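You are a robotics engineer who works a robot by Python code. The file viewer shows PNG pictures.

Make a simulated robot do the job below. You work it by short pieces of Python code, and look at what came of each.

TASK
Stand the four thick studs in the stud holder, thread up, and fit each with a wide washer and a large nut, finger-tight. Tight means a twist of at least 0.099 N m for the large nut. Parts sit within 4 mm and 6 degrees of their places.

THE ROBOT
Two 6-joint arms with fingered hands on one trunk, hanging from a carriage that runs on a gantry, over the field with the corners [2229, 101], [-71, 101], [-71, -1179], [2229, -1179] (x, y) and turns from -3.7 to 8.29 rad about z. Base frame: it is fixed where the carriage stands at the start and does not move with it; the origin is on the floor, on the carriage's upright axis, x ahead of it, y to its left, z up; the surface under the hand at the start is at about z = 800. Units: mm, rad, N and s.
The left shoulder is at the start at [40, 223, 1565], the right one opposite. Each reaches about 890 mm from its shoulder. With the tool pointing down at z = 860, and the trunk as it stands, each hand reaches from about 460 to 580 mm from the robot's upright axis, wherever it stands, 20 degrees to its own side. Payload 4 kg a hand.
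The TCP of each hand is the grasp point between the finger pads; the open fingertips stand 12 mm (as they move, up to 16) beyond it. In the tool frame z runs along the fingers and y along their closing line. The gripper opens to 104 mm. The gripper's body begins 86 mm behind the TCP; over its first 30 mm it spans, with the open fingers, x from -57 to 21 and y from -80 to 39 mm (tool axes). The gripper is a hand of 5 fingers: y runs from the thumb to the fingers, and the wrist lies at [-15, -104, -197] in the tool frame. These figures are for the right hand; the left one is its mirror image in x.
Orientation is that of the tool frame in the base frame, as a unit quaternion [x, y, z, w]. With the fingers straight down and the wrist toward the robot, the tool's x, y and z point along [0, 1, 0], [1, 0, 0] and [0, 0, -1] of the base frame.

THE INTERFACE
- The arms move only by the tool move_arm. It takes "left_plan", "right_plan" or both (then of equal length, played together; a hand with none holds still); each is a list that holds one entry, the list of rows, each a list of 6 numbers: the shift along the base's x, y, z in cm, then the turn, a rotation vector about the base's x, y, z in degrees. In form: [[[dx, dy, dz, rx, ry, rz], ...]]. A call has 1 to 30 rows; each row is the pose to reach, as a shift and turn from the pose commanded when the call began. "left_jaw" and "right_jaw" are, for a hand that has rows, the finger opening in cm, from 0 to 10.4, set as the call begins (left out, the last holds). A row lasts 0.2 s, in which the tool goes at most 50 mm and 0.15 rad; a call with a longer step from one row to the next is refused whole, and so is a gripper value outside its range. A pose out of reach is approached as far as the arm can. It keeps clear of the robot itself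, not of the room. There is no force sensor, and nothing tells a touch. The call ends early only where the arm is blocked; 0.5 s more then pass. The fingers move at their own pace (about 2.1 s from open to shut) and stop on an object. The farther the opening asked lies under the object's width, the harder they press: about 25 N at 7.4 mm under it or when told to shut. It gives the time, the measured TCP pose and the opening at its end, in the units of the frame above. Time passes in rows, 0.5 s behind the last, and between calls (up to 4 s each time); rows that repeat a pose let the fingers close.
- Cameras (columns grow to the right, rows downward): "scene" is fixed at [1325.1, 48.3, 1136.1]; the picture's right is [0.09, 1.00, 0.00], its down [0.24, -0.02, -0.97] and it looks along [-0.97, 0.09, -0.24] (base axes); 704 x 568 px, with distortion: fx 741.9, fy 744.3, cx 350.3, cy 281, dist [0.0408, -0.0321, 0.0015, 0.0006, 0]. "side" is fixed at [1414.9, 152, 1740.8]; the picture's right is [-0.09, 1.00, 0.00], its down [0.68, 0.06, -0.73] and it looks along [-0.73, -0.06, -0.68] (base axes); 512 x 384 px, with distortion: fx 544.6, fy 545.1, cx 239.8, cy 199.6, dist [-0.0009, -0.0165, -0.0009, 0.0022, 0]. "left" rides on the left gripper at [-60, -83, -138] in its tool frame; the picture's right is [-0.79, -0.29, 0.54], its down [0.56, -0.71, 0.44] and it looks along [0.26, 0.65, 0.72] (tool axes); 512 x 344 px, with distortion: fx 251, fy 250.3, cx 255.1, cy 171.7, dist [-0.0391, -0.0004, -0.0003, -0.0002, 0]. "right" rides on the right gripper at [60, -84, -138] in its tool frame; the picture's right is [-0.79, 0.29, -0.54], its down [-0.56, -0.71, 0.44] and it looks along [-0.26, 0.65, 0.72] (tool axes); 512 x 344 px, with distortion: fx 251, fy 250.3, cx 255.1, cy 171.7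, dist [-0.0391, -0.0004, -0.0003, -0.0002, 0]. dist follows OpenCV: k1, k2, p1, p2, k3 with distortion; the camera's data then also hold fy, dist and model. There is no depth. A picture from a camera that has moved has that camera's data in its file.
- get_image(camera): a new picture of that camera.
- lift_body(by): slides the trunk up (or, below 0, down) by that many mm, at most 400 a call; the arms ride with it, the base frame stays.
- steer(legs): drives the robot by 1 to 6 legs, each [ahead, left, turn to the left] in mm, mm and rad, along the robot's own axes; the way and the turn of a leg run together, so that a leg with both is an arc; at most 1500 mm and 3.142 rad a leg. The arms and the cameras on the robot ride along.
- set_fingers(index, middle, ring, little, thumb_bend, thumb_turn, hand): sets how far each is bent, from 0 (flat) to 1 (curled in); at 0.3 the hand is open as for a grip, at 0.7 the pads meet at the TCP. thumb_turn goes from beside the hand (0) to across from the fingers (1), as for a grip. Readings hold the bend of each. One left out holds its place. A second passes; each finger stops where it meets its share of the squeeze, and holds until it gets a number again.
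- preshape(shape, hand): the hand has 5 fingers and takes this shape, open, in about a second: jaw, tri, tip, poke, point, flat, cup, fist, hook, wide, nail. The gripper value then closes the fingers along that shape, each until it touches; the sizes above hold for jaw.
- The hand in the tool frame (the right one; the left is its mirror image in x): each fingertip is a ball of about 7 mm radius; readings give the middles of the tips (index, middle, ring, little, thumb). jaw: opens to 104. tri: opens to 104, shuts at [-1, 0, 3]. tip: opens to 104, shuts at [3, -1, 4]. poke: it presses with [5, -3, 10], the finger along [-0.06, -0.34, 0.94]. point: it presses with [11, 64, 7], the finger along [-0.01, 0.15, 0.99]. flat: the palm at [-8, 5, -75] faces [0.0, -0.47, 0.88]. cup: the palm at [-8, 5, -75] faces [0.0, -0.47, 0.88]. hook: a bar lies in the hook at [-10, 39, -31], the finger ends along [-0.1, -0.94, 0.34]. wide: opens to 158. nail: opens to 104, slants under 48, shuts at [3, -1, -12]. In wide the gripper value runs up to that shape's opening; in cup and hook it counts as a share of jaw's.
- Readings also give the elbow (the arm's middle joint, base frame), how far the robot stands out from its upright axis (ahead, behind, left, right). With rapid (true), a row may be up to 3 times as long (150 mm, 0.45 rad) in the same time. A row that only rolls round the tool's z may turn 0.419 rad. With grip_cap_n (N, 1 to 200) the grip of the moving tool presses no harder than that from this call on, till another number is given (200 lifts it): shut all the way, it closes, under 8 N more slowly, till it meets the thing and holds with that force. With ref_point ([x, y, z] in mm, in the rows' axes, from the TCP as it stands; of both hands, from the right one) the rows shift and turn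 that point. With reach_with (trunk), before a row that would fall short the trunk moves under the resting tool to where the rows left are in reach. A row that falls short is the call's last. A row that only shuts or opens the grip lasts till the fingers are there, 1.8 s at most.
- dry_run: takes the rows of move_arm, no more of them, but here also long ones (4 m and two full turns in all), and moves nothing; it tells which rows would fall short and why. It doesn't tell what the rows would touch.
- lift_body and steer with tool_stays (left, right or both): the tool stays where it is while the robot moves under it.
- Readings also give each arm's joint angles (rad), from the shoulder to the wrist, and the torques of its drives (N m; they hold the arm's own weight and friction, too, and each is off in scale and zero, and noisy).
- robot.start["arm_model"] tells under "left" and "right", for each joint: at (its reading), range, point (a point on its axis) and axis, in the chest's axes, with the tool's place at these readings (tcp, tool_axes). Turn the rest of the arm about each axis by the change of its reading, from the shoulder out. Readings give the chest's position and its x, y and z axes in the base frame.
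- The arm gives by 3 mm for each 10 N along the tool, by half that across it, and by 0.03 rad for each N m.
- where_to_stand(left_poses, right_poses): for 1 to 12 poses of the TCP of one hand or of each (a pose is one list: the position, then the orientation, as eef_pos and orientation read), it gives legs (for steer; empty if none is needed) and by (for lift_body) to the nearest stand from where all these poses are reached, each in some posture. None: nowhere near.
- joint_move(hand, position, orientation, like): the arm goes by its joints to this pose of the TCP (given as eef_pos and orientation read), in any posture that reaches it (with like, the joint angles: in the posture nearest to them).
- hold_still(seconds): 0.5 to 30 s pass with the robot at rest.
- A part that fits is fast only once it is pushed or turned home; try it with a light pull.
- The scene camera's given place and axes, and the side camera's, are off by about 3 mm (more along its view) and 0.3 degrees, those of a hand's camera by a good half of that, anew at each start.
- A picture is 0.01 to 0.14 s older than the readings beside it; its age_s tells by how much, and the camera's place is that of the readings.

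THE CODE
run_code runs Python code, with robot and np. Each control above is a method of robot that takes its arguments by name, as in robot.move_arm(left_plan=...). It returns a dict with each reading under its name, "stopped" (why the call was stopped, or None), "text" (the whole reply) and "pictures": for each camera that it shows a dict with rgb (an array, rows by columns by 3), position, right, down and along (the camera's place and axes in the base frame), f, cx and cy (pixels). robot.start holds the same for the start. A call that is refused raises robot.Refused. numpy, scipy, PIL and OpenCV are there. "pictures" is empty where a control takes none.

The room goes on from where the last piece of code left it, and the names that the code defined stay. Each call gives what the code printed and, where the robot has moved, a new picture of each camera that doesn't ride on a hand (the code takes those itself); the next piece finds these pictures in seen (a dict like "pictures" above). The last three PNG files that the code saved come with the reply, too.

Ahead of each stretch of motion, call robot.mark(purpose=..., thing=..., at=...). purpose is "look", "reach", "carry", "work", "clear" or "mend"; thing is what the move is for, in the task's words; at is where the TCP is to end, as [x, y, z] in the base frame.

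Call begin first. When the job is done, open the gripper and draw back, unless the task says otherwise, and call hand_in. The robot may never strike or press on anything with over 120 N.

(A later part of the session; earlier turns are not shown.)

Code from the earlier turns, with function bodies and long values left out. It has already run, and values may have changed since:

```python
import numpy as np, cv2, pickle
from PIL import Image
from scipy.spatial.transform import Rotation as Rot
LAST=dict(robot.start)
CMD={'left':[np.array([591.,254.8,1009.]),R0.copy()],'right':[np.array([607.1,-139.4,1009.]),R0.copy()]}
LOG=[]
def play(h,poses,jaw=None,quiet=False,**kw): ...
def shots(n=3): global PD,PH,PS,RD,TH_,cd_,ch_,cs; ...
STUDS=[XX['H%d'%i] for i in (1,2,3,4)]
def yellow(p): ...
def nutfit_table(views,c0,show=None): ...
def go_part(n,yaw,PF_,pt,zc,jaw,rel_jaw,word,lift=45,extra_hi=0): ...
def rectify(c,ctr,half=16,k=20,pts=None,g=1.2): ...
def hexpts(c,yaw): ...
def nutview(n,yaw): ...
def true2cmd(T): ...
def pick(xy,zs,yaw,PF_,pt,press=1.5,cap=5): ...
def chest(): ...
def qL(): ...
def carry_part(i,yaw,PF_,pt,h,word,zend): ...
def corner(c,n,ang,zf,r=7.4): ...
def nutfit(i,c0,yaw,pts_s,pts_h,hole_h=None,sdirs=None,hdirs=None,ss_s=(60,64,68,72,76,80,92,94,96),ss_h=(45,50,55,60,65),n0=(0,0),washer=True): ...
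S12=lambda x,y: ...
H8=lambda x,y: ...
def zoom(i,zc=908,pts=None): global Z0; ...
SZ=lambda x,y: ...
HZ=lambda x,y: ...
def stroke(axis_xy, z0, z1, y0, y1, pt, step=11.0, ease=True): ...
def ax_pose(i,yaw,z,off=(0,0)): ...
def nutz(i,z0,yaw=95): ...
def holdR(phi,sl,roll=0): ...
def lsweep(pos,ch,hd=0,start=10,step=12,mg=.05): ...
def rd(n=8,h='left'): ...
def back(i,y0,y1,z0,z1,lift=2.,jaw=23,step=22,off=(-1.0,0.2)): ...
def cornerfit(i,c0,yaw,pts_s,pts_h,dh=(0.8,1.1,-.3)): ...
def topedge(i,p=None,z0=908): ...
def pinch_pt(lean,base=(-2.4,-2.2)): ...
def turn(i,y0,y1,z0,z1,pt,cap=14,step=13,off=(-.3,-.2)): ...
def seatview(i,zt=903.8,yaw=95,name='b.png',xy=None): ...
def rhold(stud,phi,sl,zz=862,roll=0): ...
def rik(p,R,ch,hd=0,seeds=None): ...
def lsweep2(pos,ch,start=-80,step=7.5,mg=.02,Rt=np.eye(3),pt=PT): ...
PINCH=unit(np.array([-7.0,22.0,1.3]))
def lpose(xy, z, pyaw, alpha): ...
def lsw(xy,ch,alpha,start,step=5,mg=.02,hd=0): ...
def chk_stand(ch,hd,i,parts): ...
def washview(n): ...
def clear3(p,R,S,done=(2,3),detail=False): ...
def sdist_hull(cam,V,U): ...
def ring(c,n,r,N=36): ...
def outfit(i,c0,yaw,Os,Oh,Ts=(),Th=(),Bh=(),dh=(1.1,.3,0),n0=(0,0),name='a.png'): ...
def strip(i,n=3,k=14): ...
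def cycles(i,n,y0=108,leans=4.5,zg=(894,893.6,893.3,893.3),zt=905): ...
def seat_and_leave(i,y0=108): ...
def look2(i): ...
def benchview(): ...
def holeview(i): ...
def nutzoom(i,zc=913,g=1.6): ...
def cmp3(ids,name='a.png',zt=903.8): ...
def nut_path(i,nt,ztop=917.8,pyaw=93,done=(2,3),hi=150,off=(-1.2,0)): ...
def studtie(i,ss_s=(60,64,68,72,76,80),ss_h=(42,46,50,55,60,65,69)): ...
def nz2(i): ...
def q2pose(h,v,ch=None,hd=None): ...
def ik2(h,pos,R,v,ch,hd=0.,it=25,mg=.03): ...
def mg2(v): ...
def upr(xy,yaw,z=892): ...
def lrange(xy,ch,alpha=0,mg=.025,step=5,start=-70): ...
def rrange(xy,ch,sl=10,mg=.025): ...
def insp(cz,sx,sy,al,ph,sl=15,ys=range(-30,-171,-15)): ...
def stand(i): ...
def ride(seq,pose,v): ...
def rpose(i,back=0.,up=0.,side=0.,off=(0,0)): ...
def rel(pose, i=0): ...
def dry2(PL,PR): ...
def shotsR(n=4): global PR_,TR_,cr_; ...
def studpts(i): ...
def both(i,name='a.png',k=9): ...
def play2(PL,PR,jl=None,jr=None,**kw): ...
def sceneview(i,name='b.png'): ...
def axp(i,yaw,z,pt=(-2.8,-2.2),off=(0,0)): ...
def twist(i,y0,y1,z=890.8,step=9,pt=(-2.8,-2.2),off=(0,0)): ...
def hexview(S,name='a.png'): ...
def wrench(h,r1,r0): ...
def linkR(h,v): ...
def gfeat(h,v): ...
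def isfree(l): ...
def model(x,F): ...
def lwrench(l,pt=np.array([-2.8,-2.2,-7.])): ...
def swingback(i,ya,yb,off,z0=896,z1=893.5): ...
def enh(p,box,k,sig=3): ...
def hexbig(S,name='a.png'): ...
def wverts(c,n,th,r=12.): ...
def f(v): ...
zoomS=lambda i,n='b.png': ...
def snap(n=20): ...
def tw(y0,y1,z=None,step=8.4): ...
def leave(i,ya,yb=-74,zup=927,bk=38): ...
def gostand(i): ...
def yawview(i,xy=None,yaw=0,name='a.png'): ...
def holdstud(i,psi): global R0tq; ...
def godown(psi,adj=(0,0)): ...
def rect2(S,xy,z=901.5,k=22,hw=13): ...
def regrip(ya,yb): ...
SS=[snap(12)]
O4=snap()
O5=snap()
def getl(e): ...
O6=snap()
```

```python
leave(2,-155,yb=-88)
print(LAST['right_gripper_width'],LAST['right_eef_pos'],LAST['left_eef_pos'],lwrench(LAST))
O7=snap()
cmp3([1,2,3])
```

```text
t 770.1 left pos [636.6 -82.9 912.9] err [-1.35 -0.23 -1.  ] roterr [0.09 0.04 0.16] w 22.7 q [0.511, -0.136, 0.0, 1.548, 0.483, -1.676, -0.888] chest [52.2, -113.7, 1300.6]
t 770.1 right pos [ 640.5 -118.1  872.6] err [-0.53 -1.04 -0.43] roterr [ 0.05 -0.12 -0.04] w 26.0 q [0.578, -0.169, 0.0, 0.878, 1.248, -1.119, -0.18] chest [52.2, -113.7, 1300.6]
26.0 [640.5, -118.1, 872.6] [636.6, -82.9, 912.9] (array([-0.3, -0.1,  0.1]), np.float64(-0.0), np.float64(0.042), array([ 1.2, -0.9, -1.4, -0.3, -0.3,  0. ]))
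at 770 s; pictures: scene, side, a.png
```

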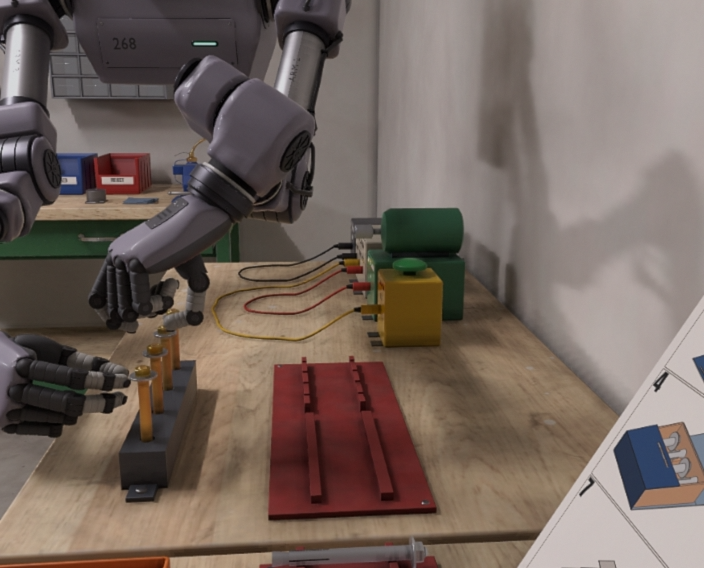

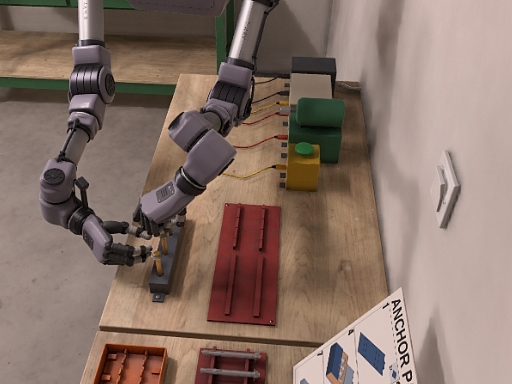

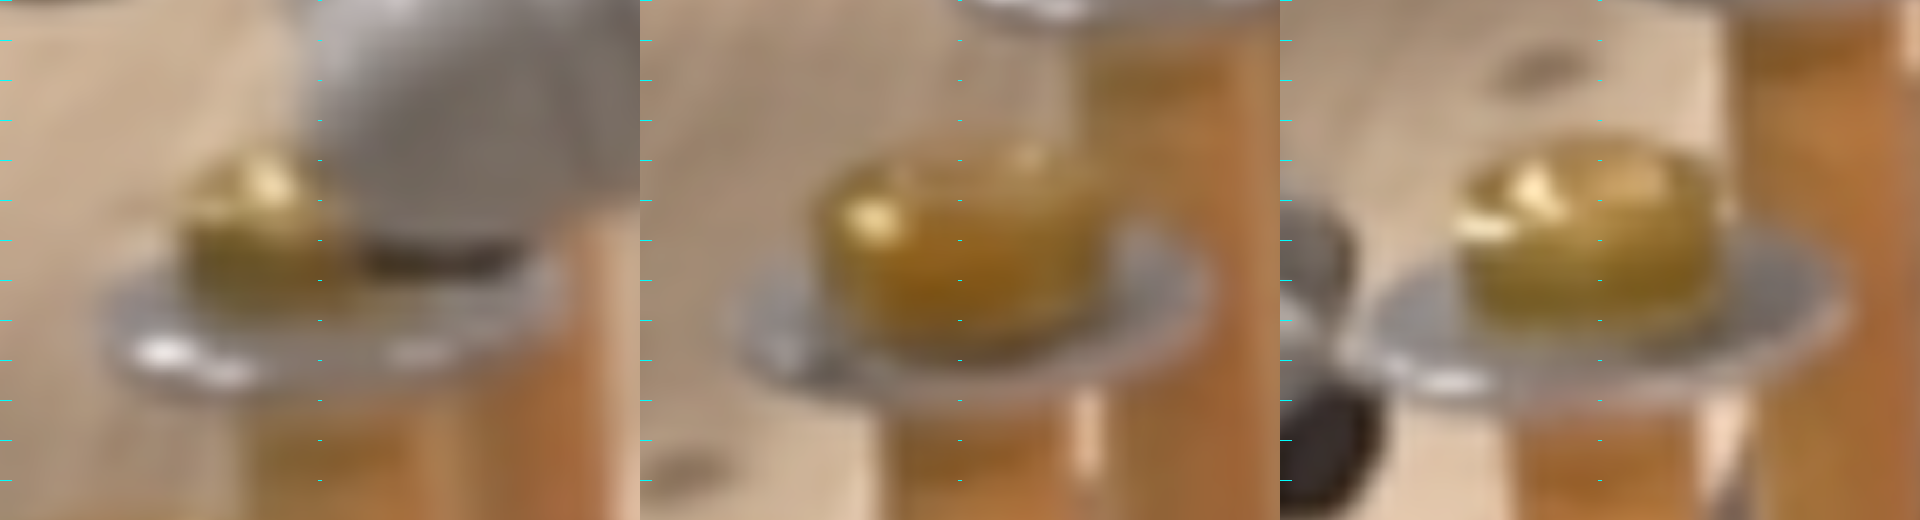

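```python
gostand(3); yawview(3,yaw=35)
```

```text
[61.09143615580593, 8.412713681432397, -7.683187085000265e-05] [113.8, -114.3, 1300.4] [115.0, -112.9, -0.14]
[-1.34 -1.81 -0.81] [ 0.14 -0.54 -1.08]
at 772 s; pictures: scene, side, a.png
```

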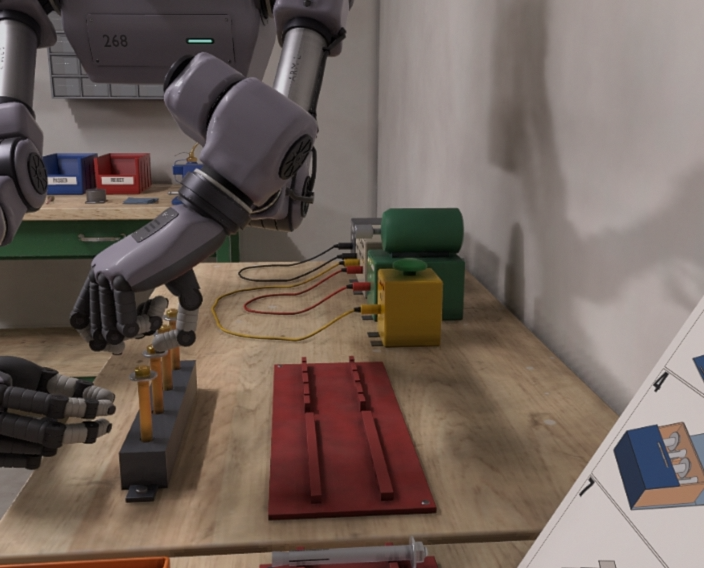

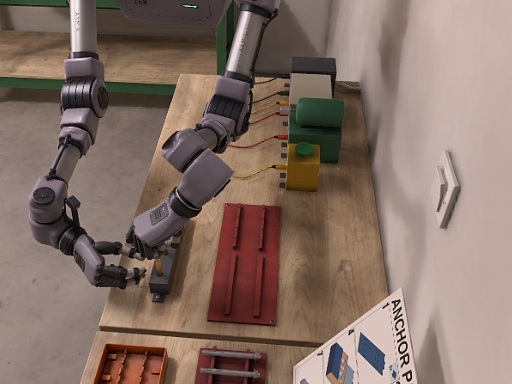

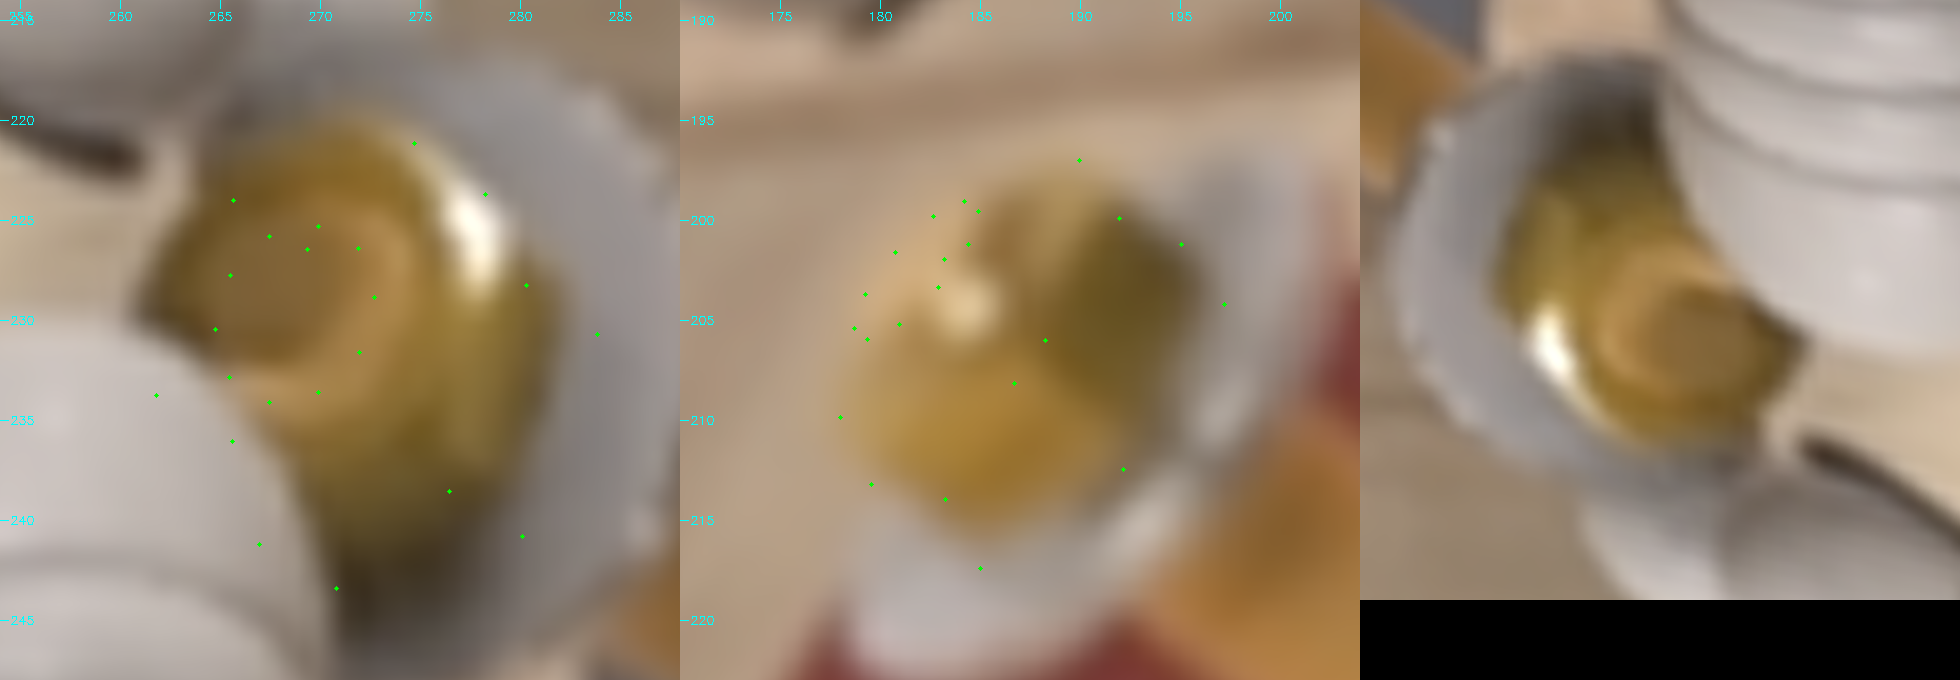

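```python
holdstud(3,-84)
O=snap()
xyN=STUDS[3][:2]+[1.6,-3]
Image.fromarray(rect2(O,xyN)).save('c.png')
zoomS(3)
yawview(3,xy=xyN,yaw=40)
```

```text
[np.float64(25.4), np.float64(19.1), np.float64(15.1), np.float64(11.0), np.float64(7.7)]
t 773.1 left pos [700.5 -86.3 906. ] err [1.43 0.51 0.1 ] roterr [ 0.02 -0.09  0.14] w 22.7 q [0.492, -0.154, 0.0, 1.548, 0.435, -1.623, -0.848] chest [115.1, -114.2, 1301.1]
t 773.1 right pos [694.2 -77.1 862.5] err [0.93 0.06 0.34] roterr [ 0.05 -0.12 -0.04] w 26.0 q [0.562, -0.236, 0.0, 0.85, 1.21, -1.066, -0.209] chest [115.1, -114.2, 1301.1]
t 775.7 right pos [689.7 -74.  861.6] err [-5.58 13.47 -0.56] roterr [0.83 0.25 0.38] w 0.0 q [0.565, -0.232, 0.0, 0.843, 1.225, -1.075, -0.216] chest [113.5, -111.1, 1301.1]
pull [  7.2 -17.5  -2. ] [6.5, 2.8, 3.5] [-0.1, -5.1, 1.0]
at 776 s; pictures: scene, side, c.png, b.png, a.png
```

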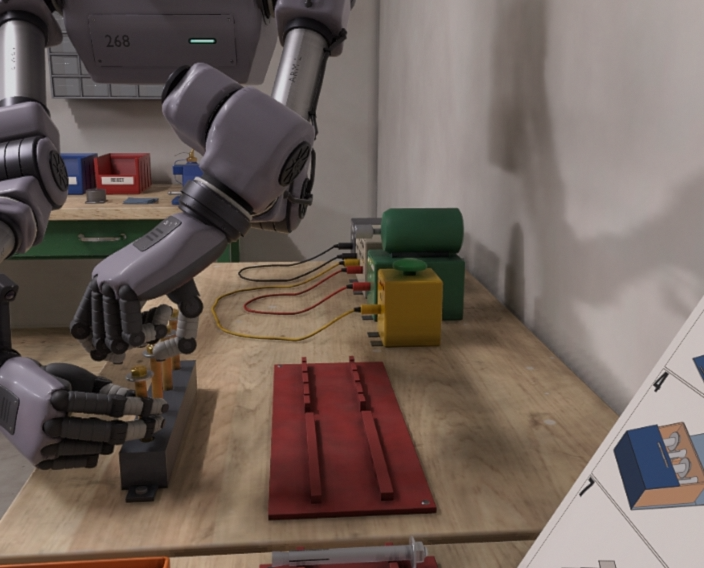

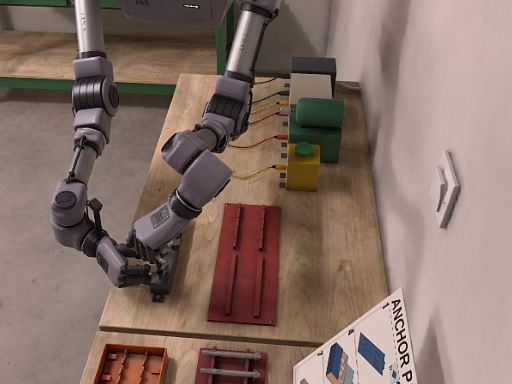

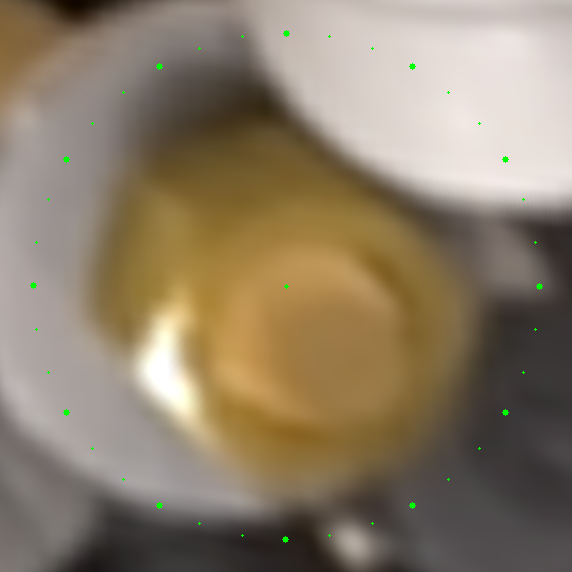

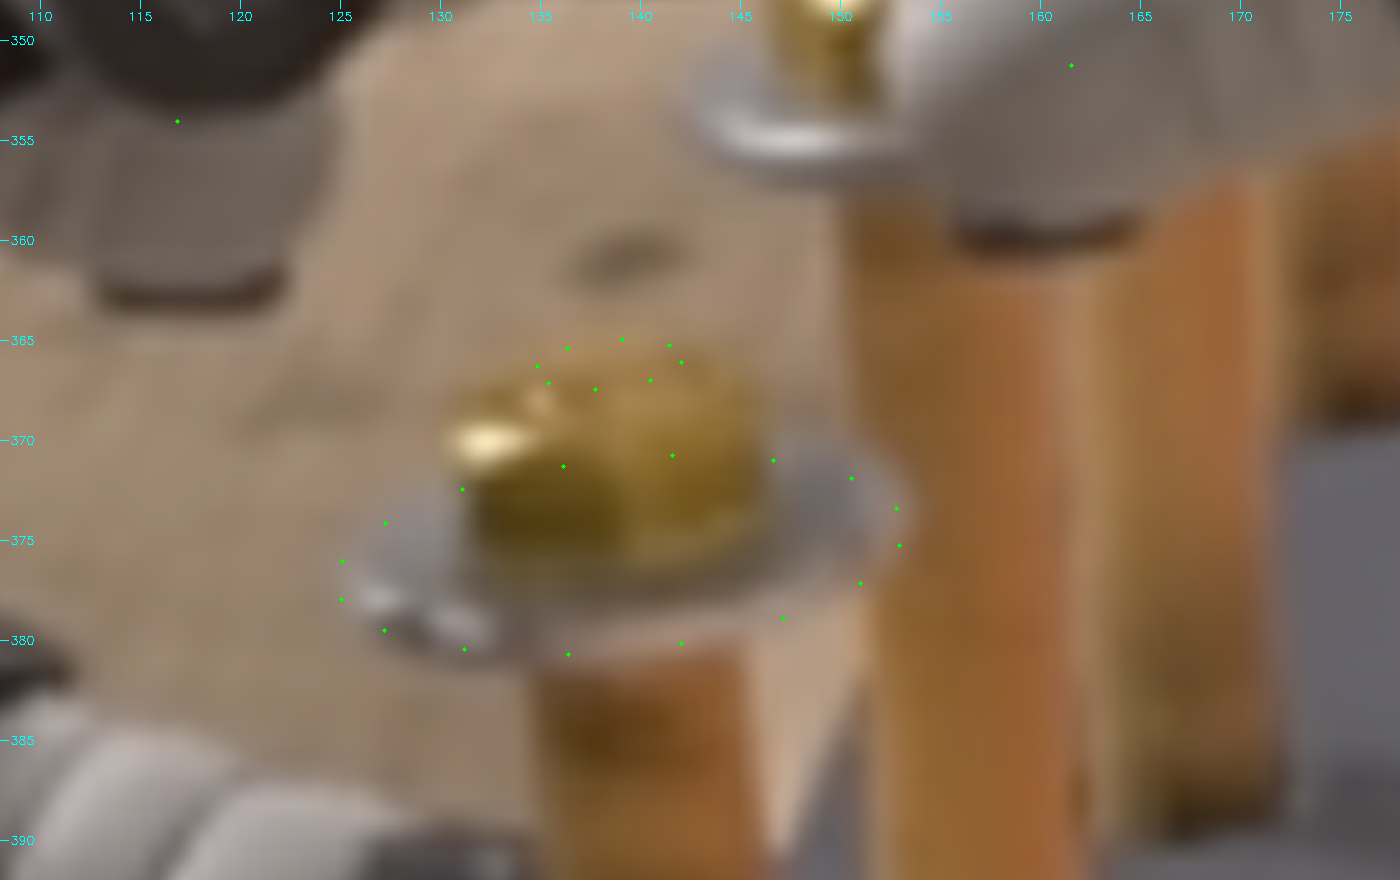

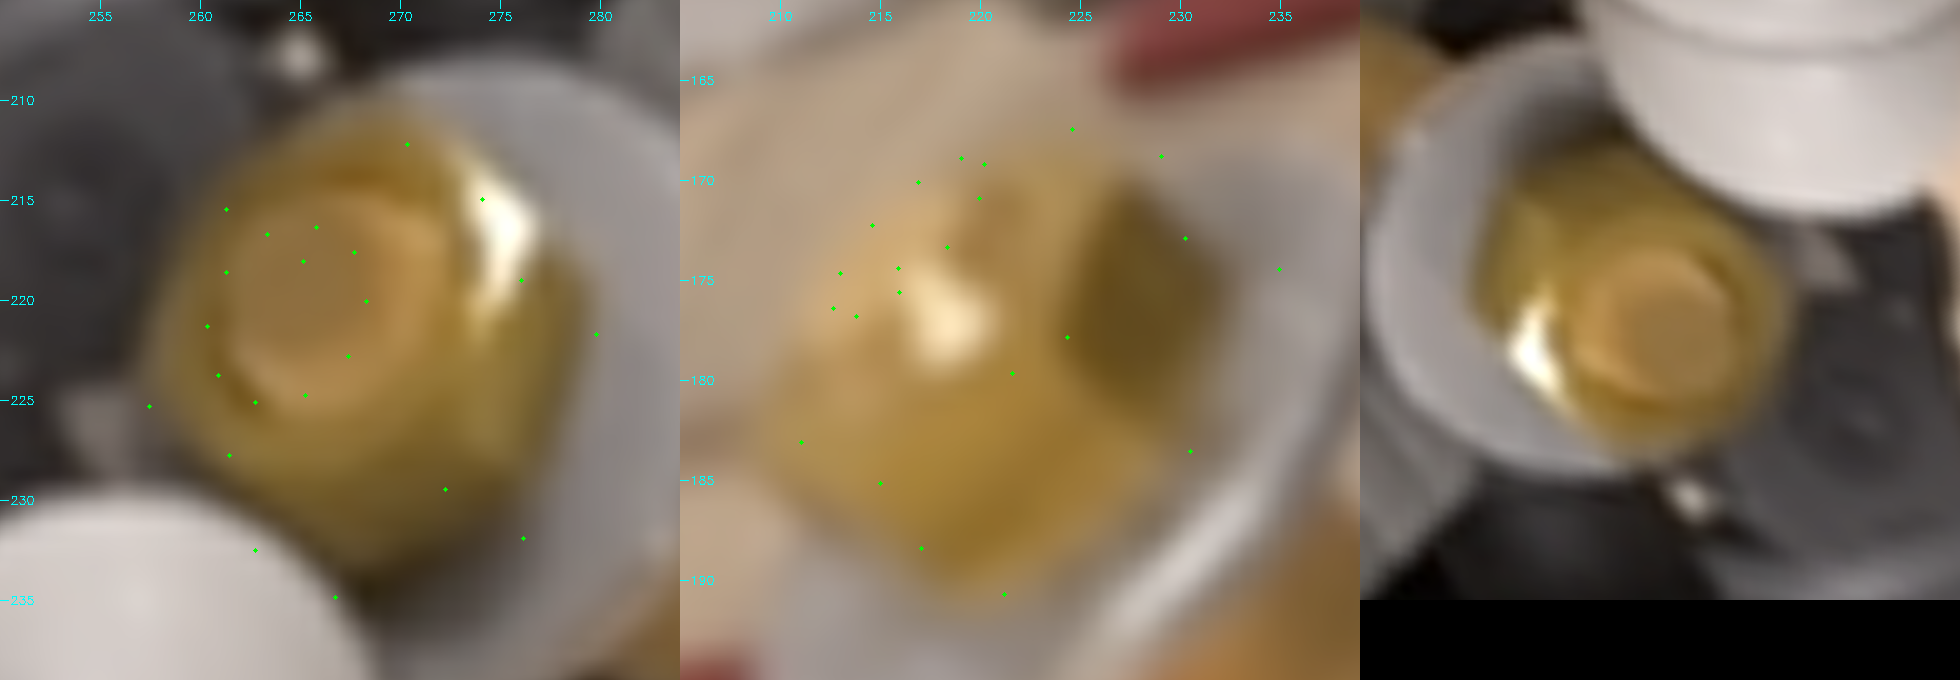

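```python
xyN=STUDS[3][:2]+[1.5,-3.4]
ZP=908.1
godown(-81)
O=snap()
hexbig([SS[0],O]); zoomS(3)
print(TH_[0], lwrench(LAST))
```

```text
t 777.6 left pos [700.9 -85.2 898. ] err [1.24 0.29 3.  ] roterr [ 0.09  0.12 -0.05] w 22.7 q [0.478, -0.164, 0.0, 1.534, 0.407, -1.576, -0.822] chest [113.5, -111.2, 1301.1]
[701.46 -85.3  897.5 ] (array([-0.1,  0.2,  0.4]), np.float64(-0.02), np.float64(0.043), array([-0.2, -0.8,  0.3, -0.3,  0. , -0.1]))
at 778 s; pictures: scene, side, a.png, b.png
```

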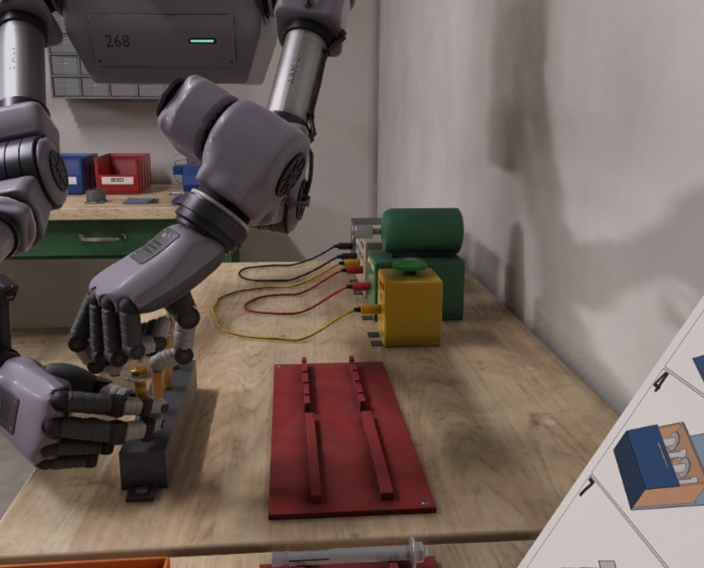

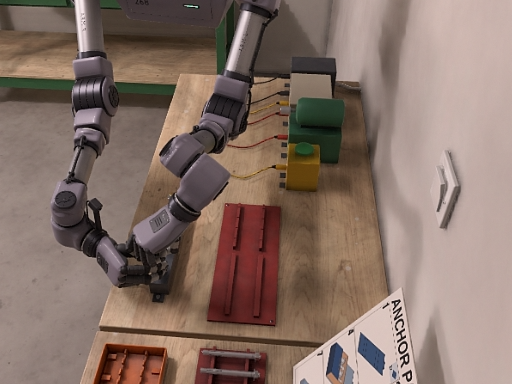

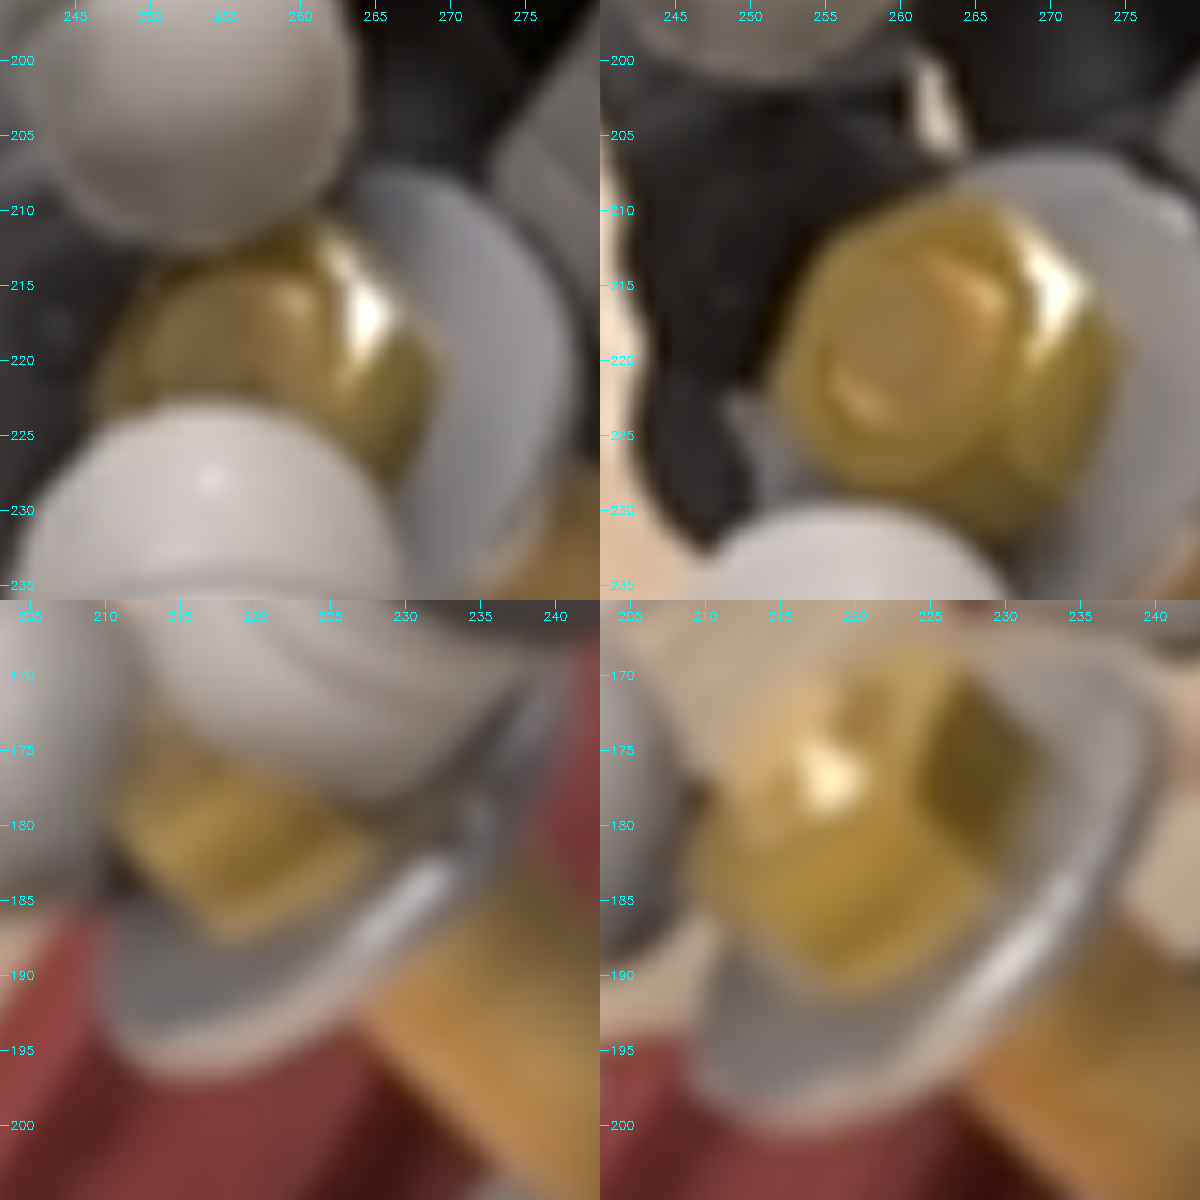

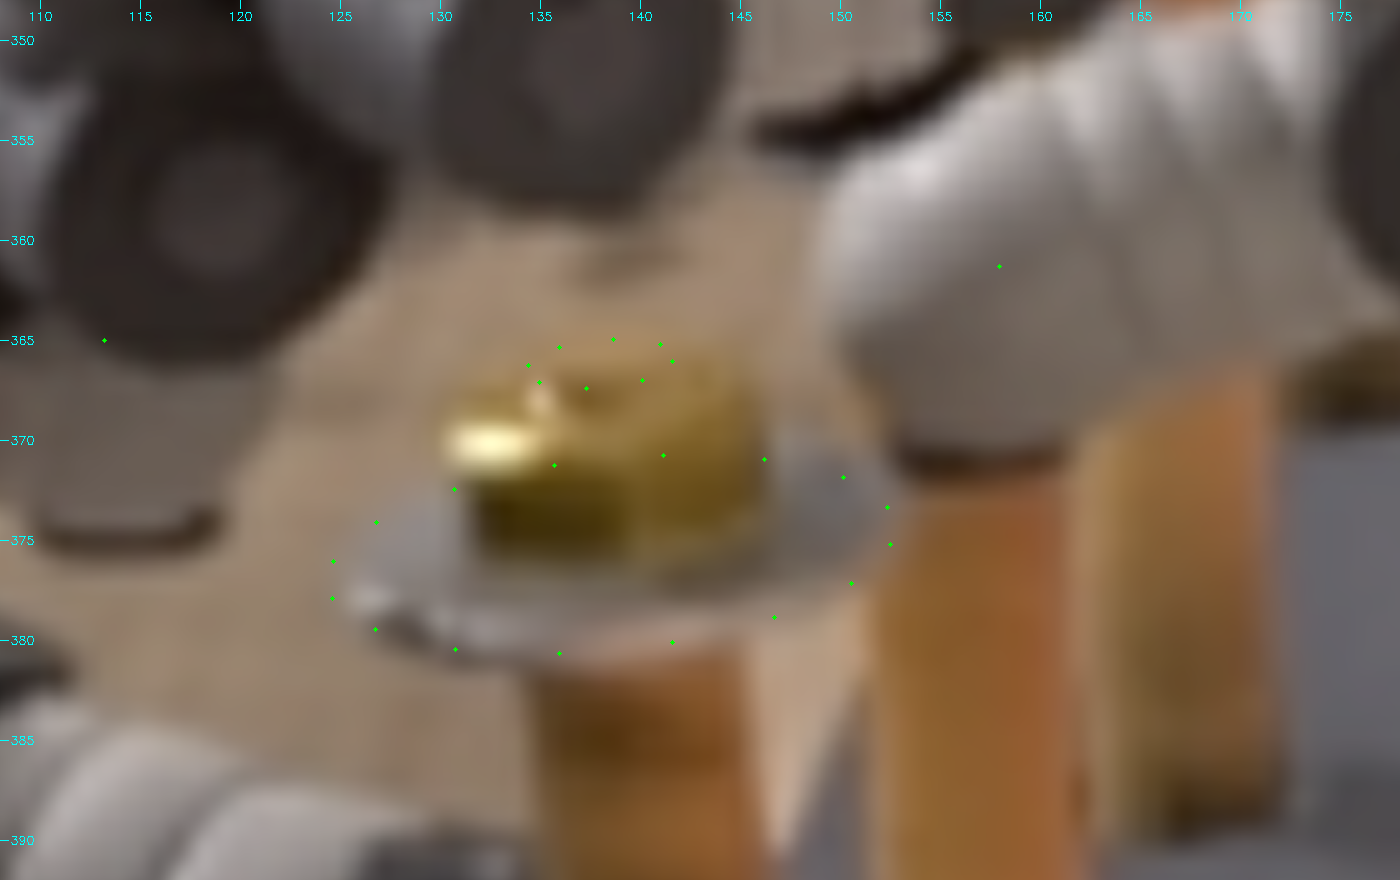

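```python
CMD['left'][0]=CMD['left'][0]+np.array([1.7,0.1,1.9])
g=lpose(xyN,ZP,-81,0)
play('left',[g])
O=snap(); print(TH_[0],g[0],lwrench(LAST))
OA=O
d=TH_[0]-g[0]
if abs(d[0])<1.3 and abs(d[1])<1.5 and -0.3<d[2]<1.6:
    play('left',[g]*3,jaw=0); O1=snap(); print(lwrench(LAST),LAST['left_fingertips'][0],LAST['left_fingertips'][4])
    hexbig([SS[0],OA,O1])
else:
    hexbig([SS[0],OA])
zoomS(3)
```

```text
t 778.2 left pos [699.7 -84.2 893.5] err [ 0.04  1.29 -1.5 ] roterr [ 0.09  0.12 -0.05] w 22.7 q [0.469, -0.166, 0.0, 1.539, 0.403, -1.574, -0.824] chest [113.4, -111.2, 1301.1]
[699.27 -84.56 893.78] [699.66 -85.49 895.  ] (array([-0.1,  0. ,  0.5]), np.float64(0.046), np.float64(0.043), array([ 1.5,  1.3, -1.8,  0.4, -0.3,  0.2]))
at 778 s; pictures: scene, side, a.png, b.png
```

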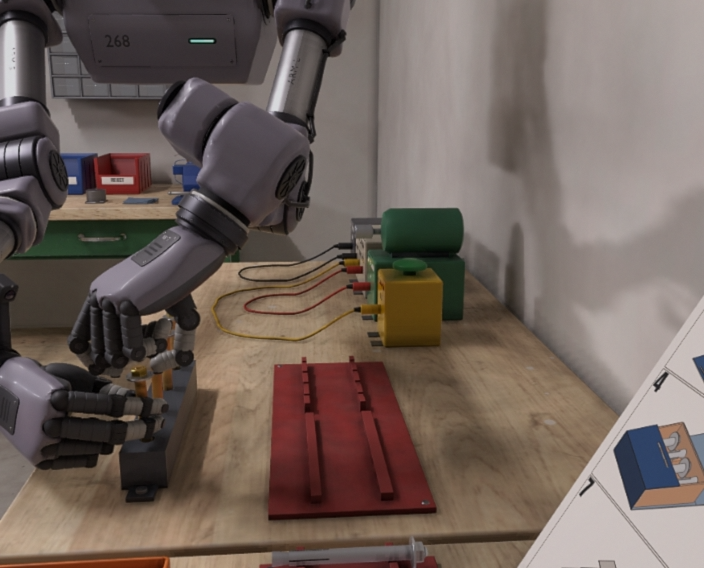

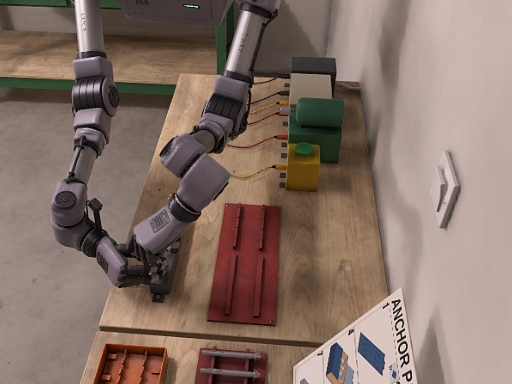

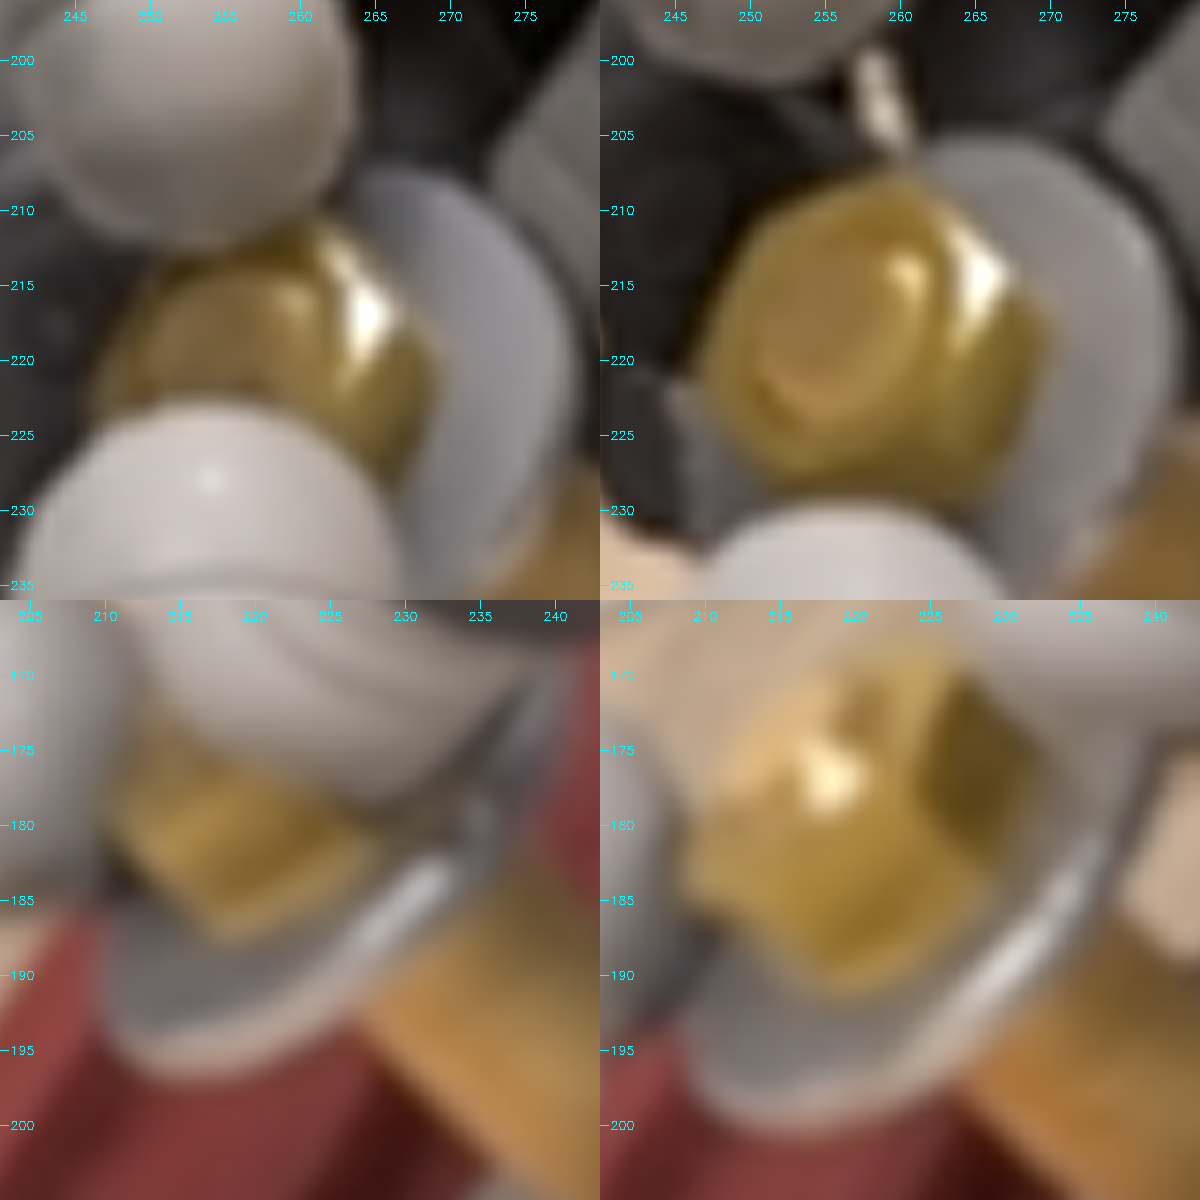

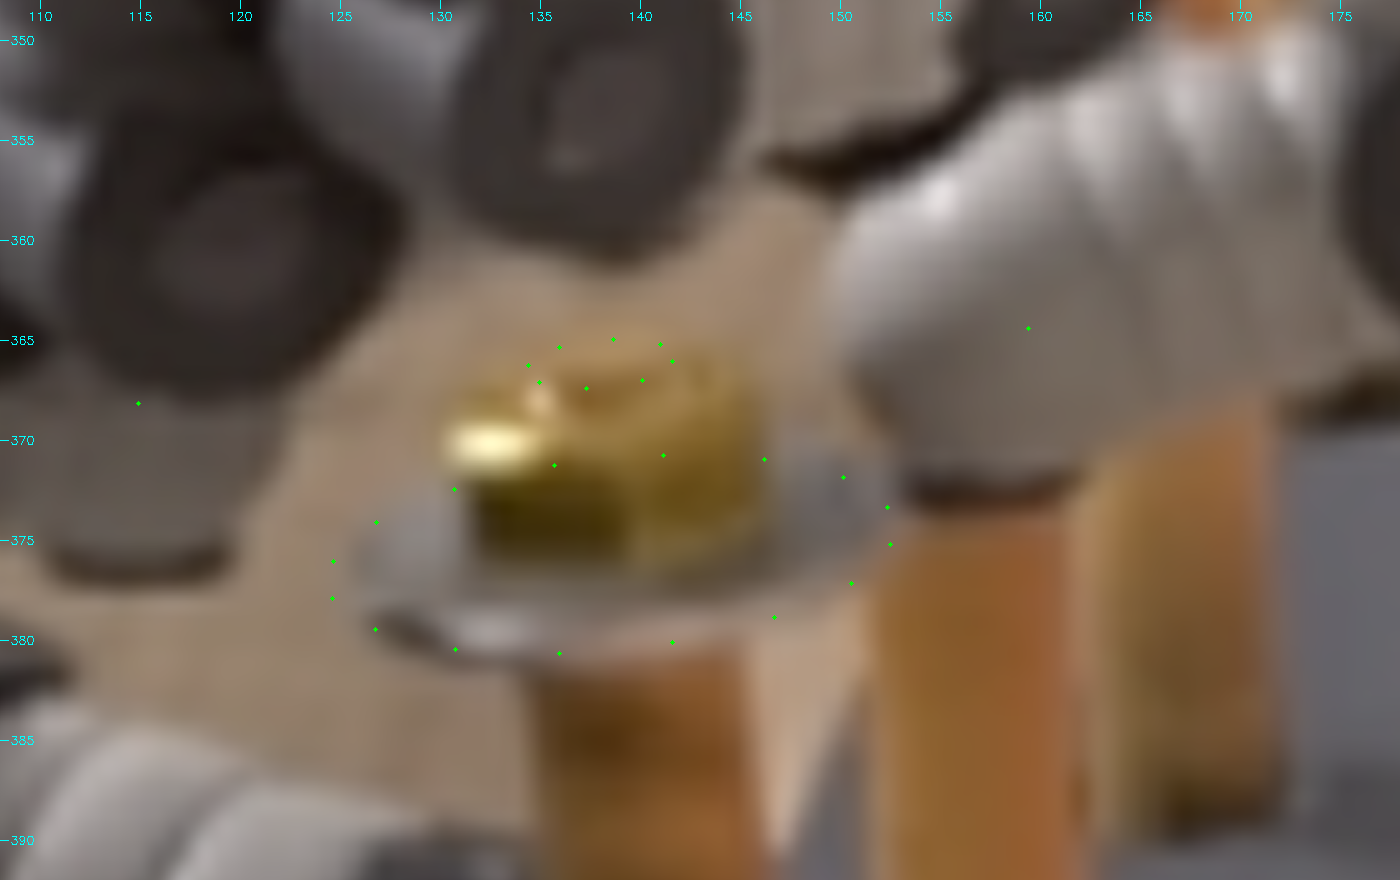

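```python
xyN=xyN+np.array([0.2,-1.2])
g=lpose(xyN,ZP+0.6,-81,0)
play('left',[g]*4,jaw=0); O1=snap(); print(lwrench(LAST),LAST['left_fingertips'][0],LAST['left_fingertips'][4])
hexbig([SS[0],OA,O1])
```

```text
t 779.5 left pos [700.5 -86.8 895.3] err [ 0.64 -0.11 -0.3 ] roterr [ 0.09  0.12 -0.05] w 7.1 q [0.473, -0.171, 0.0, 1.538, 0.4, -1.574, -0.824] chest [113.5, -111.3, 1301.1]
(array([ 0.3, -1. ,  1.3]), np.float64(0.017), np.float64(0.043), array([ 0.9, -1.7, -0.9, -0.6, -0.2, -0. ])) [-4.8, 7.4, -12.0] [0.1, -15.3, -13.3]
at 779 s; pictures: scene, side, a.png
```

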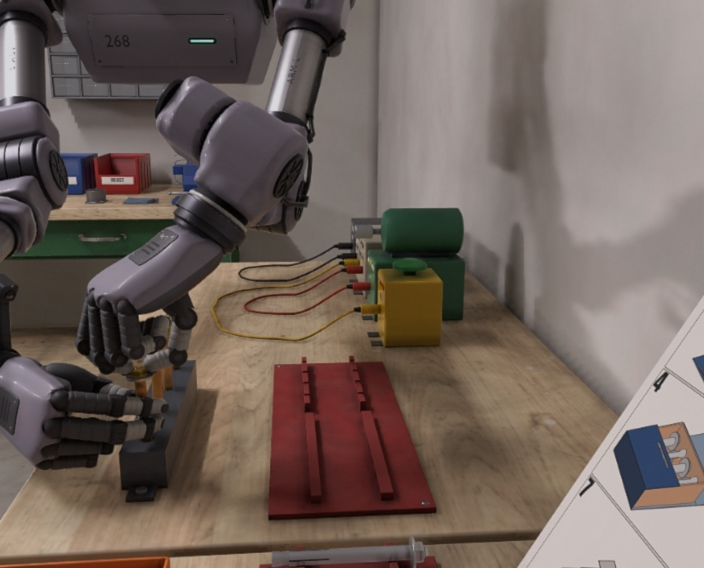

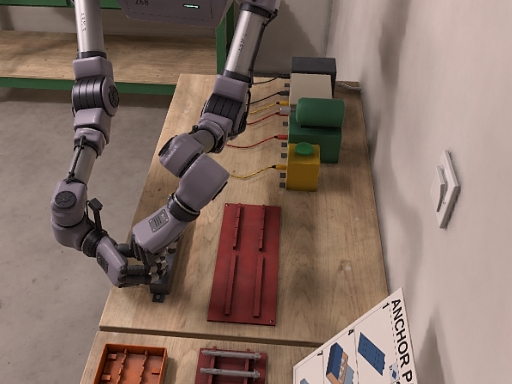

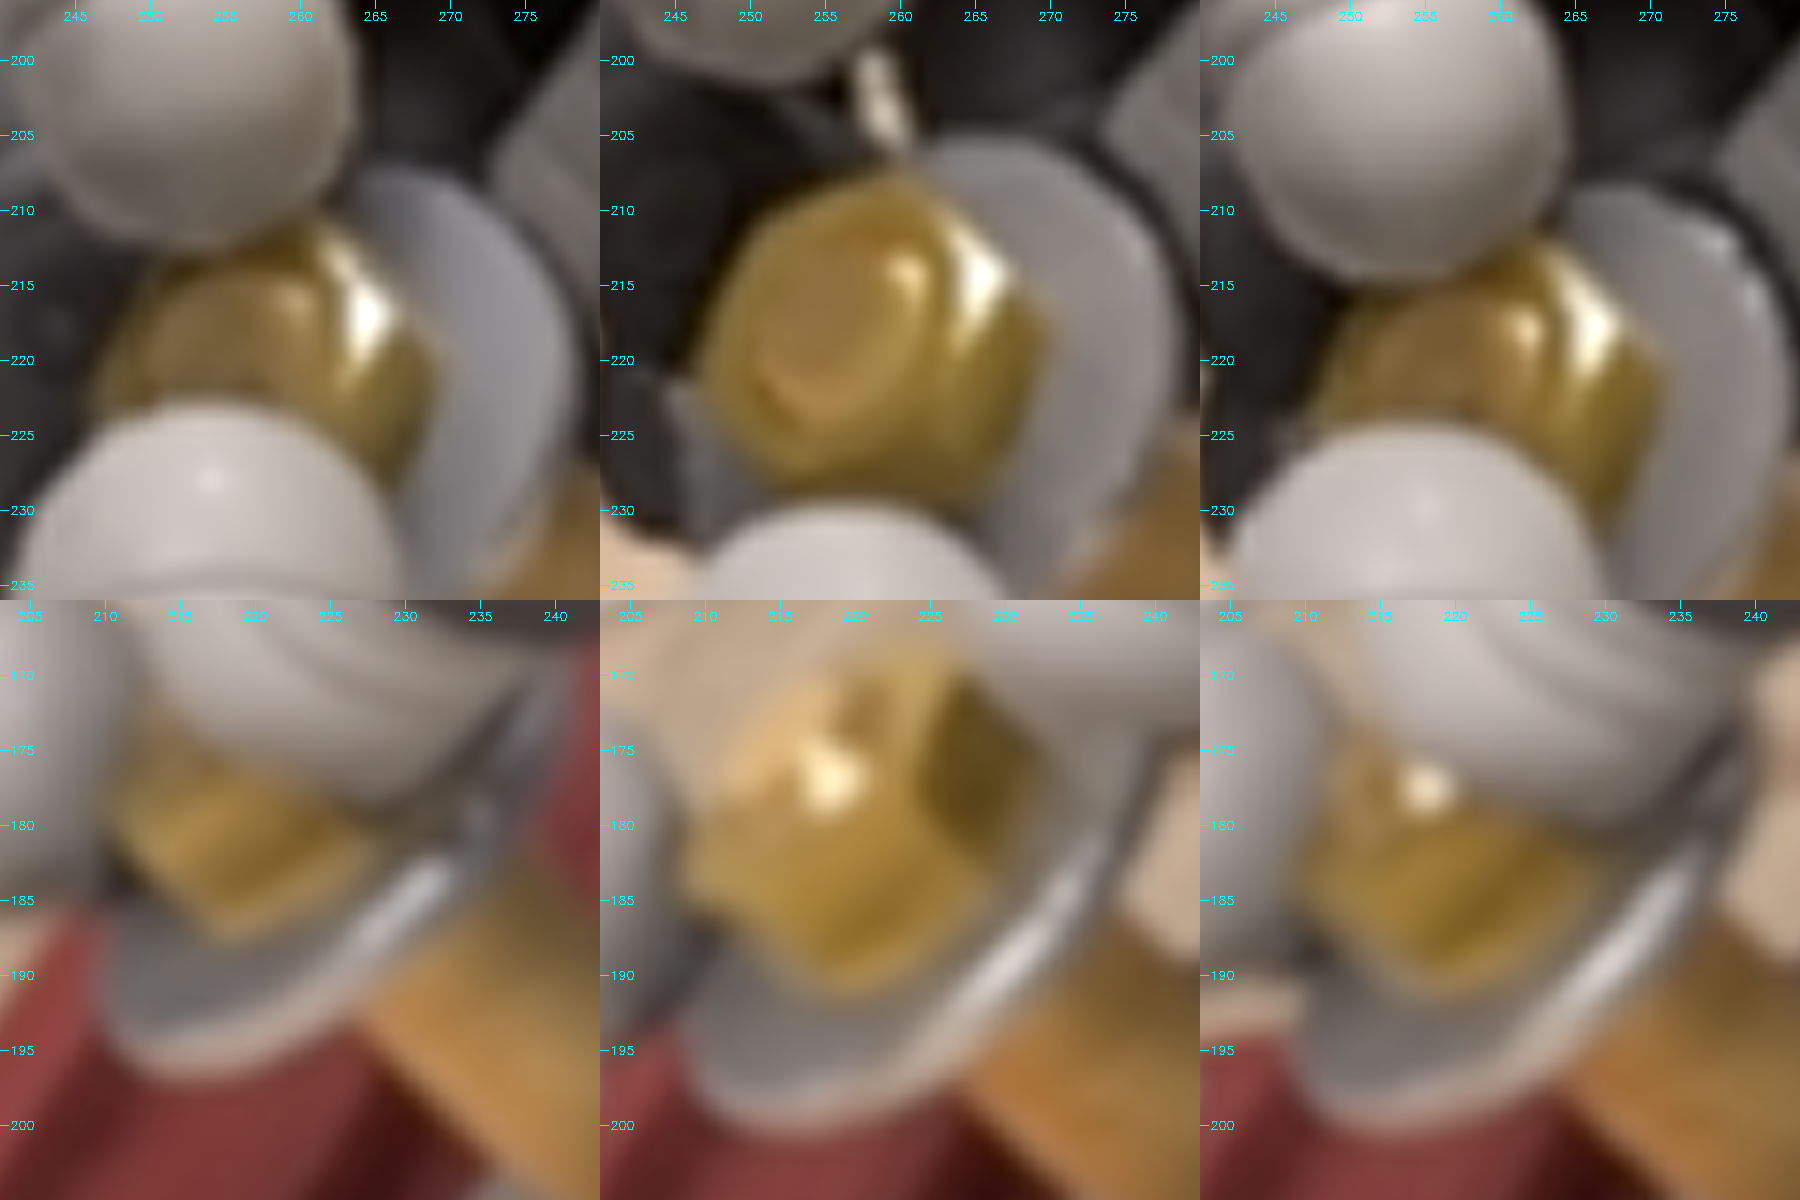

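```python
tw(-81,-106,z=907.5)
O2=snap()
hexbig([O1,O2])
```

```text
t 780.5 left pos [700.9 -87.2 895.8] err [2.1  1.13 1.4 ] roterr [-0.   -0.36  0.19] w 5.3 q [0.611, -0.112, 0.0, 1.337, 0.604, -1.744, -1.169] chest [114.0, -110.9, 1301.1]
(array([0.1, 0.4, 5.4]), np.float64(-0.146), np.float64(0.042), array([ 0.7, -1.2, -0.8, -0.5, -0.2,  0. ])) [-6.0, 7.3, -10.7] [-1.1, -15.1, -13.0]
at 780 s; pictures: scene, side, a.png
```

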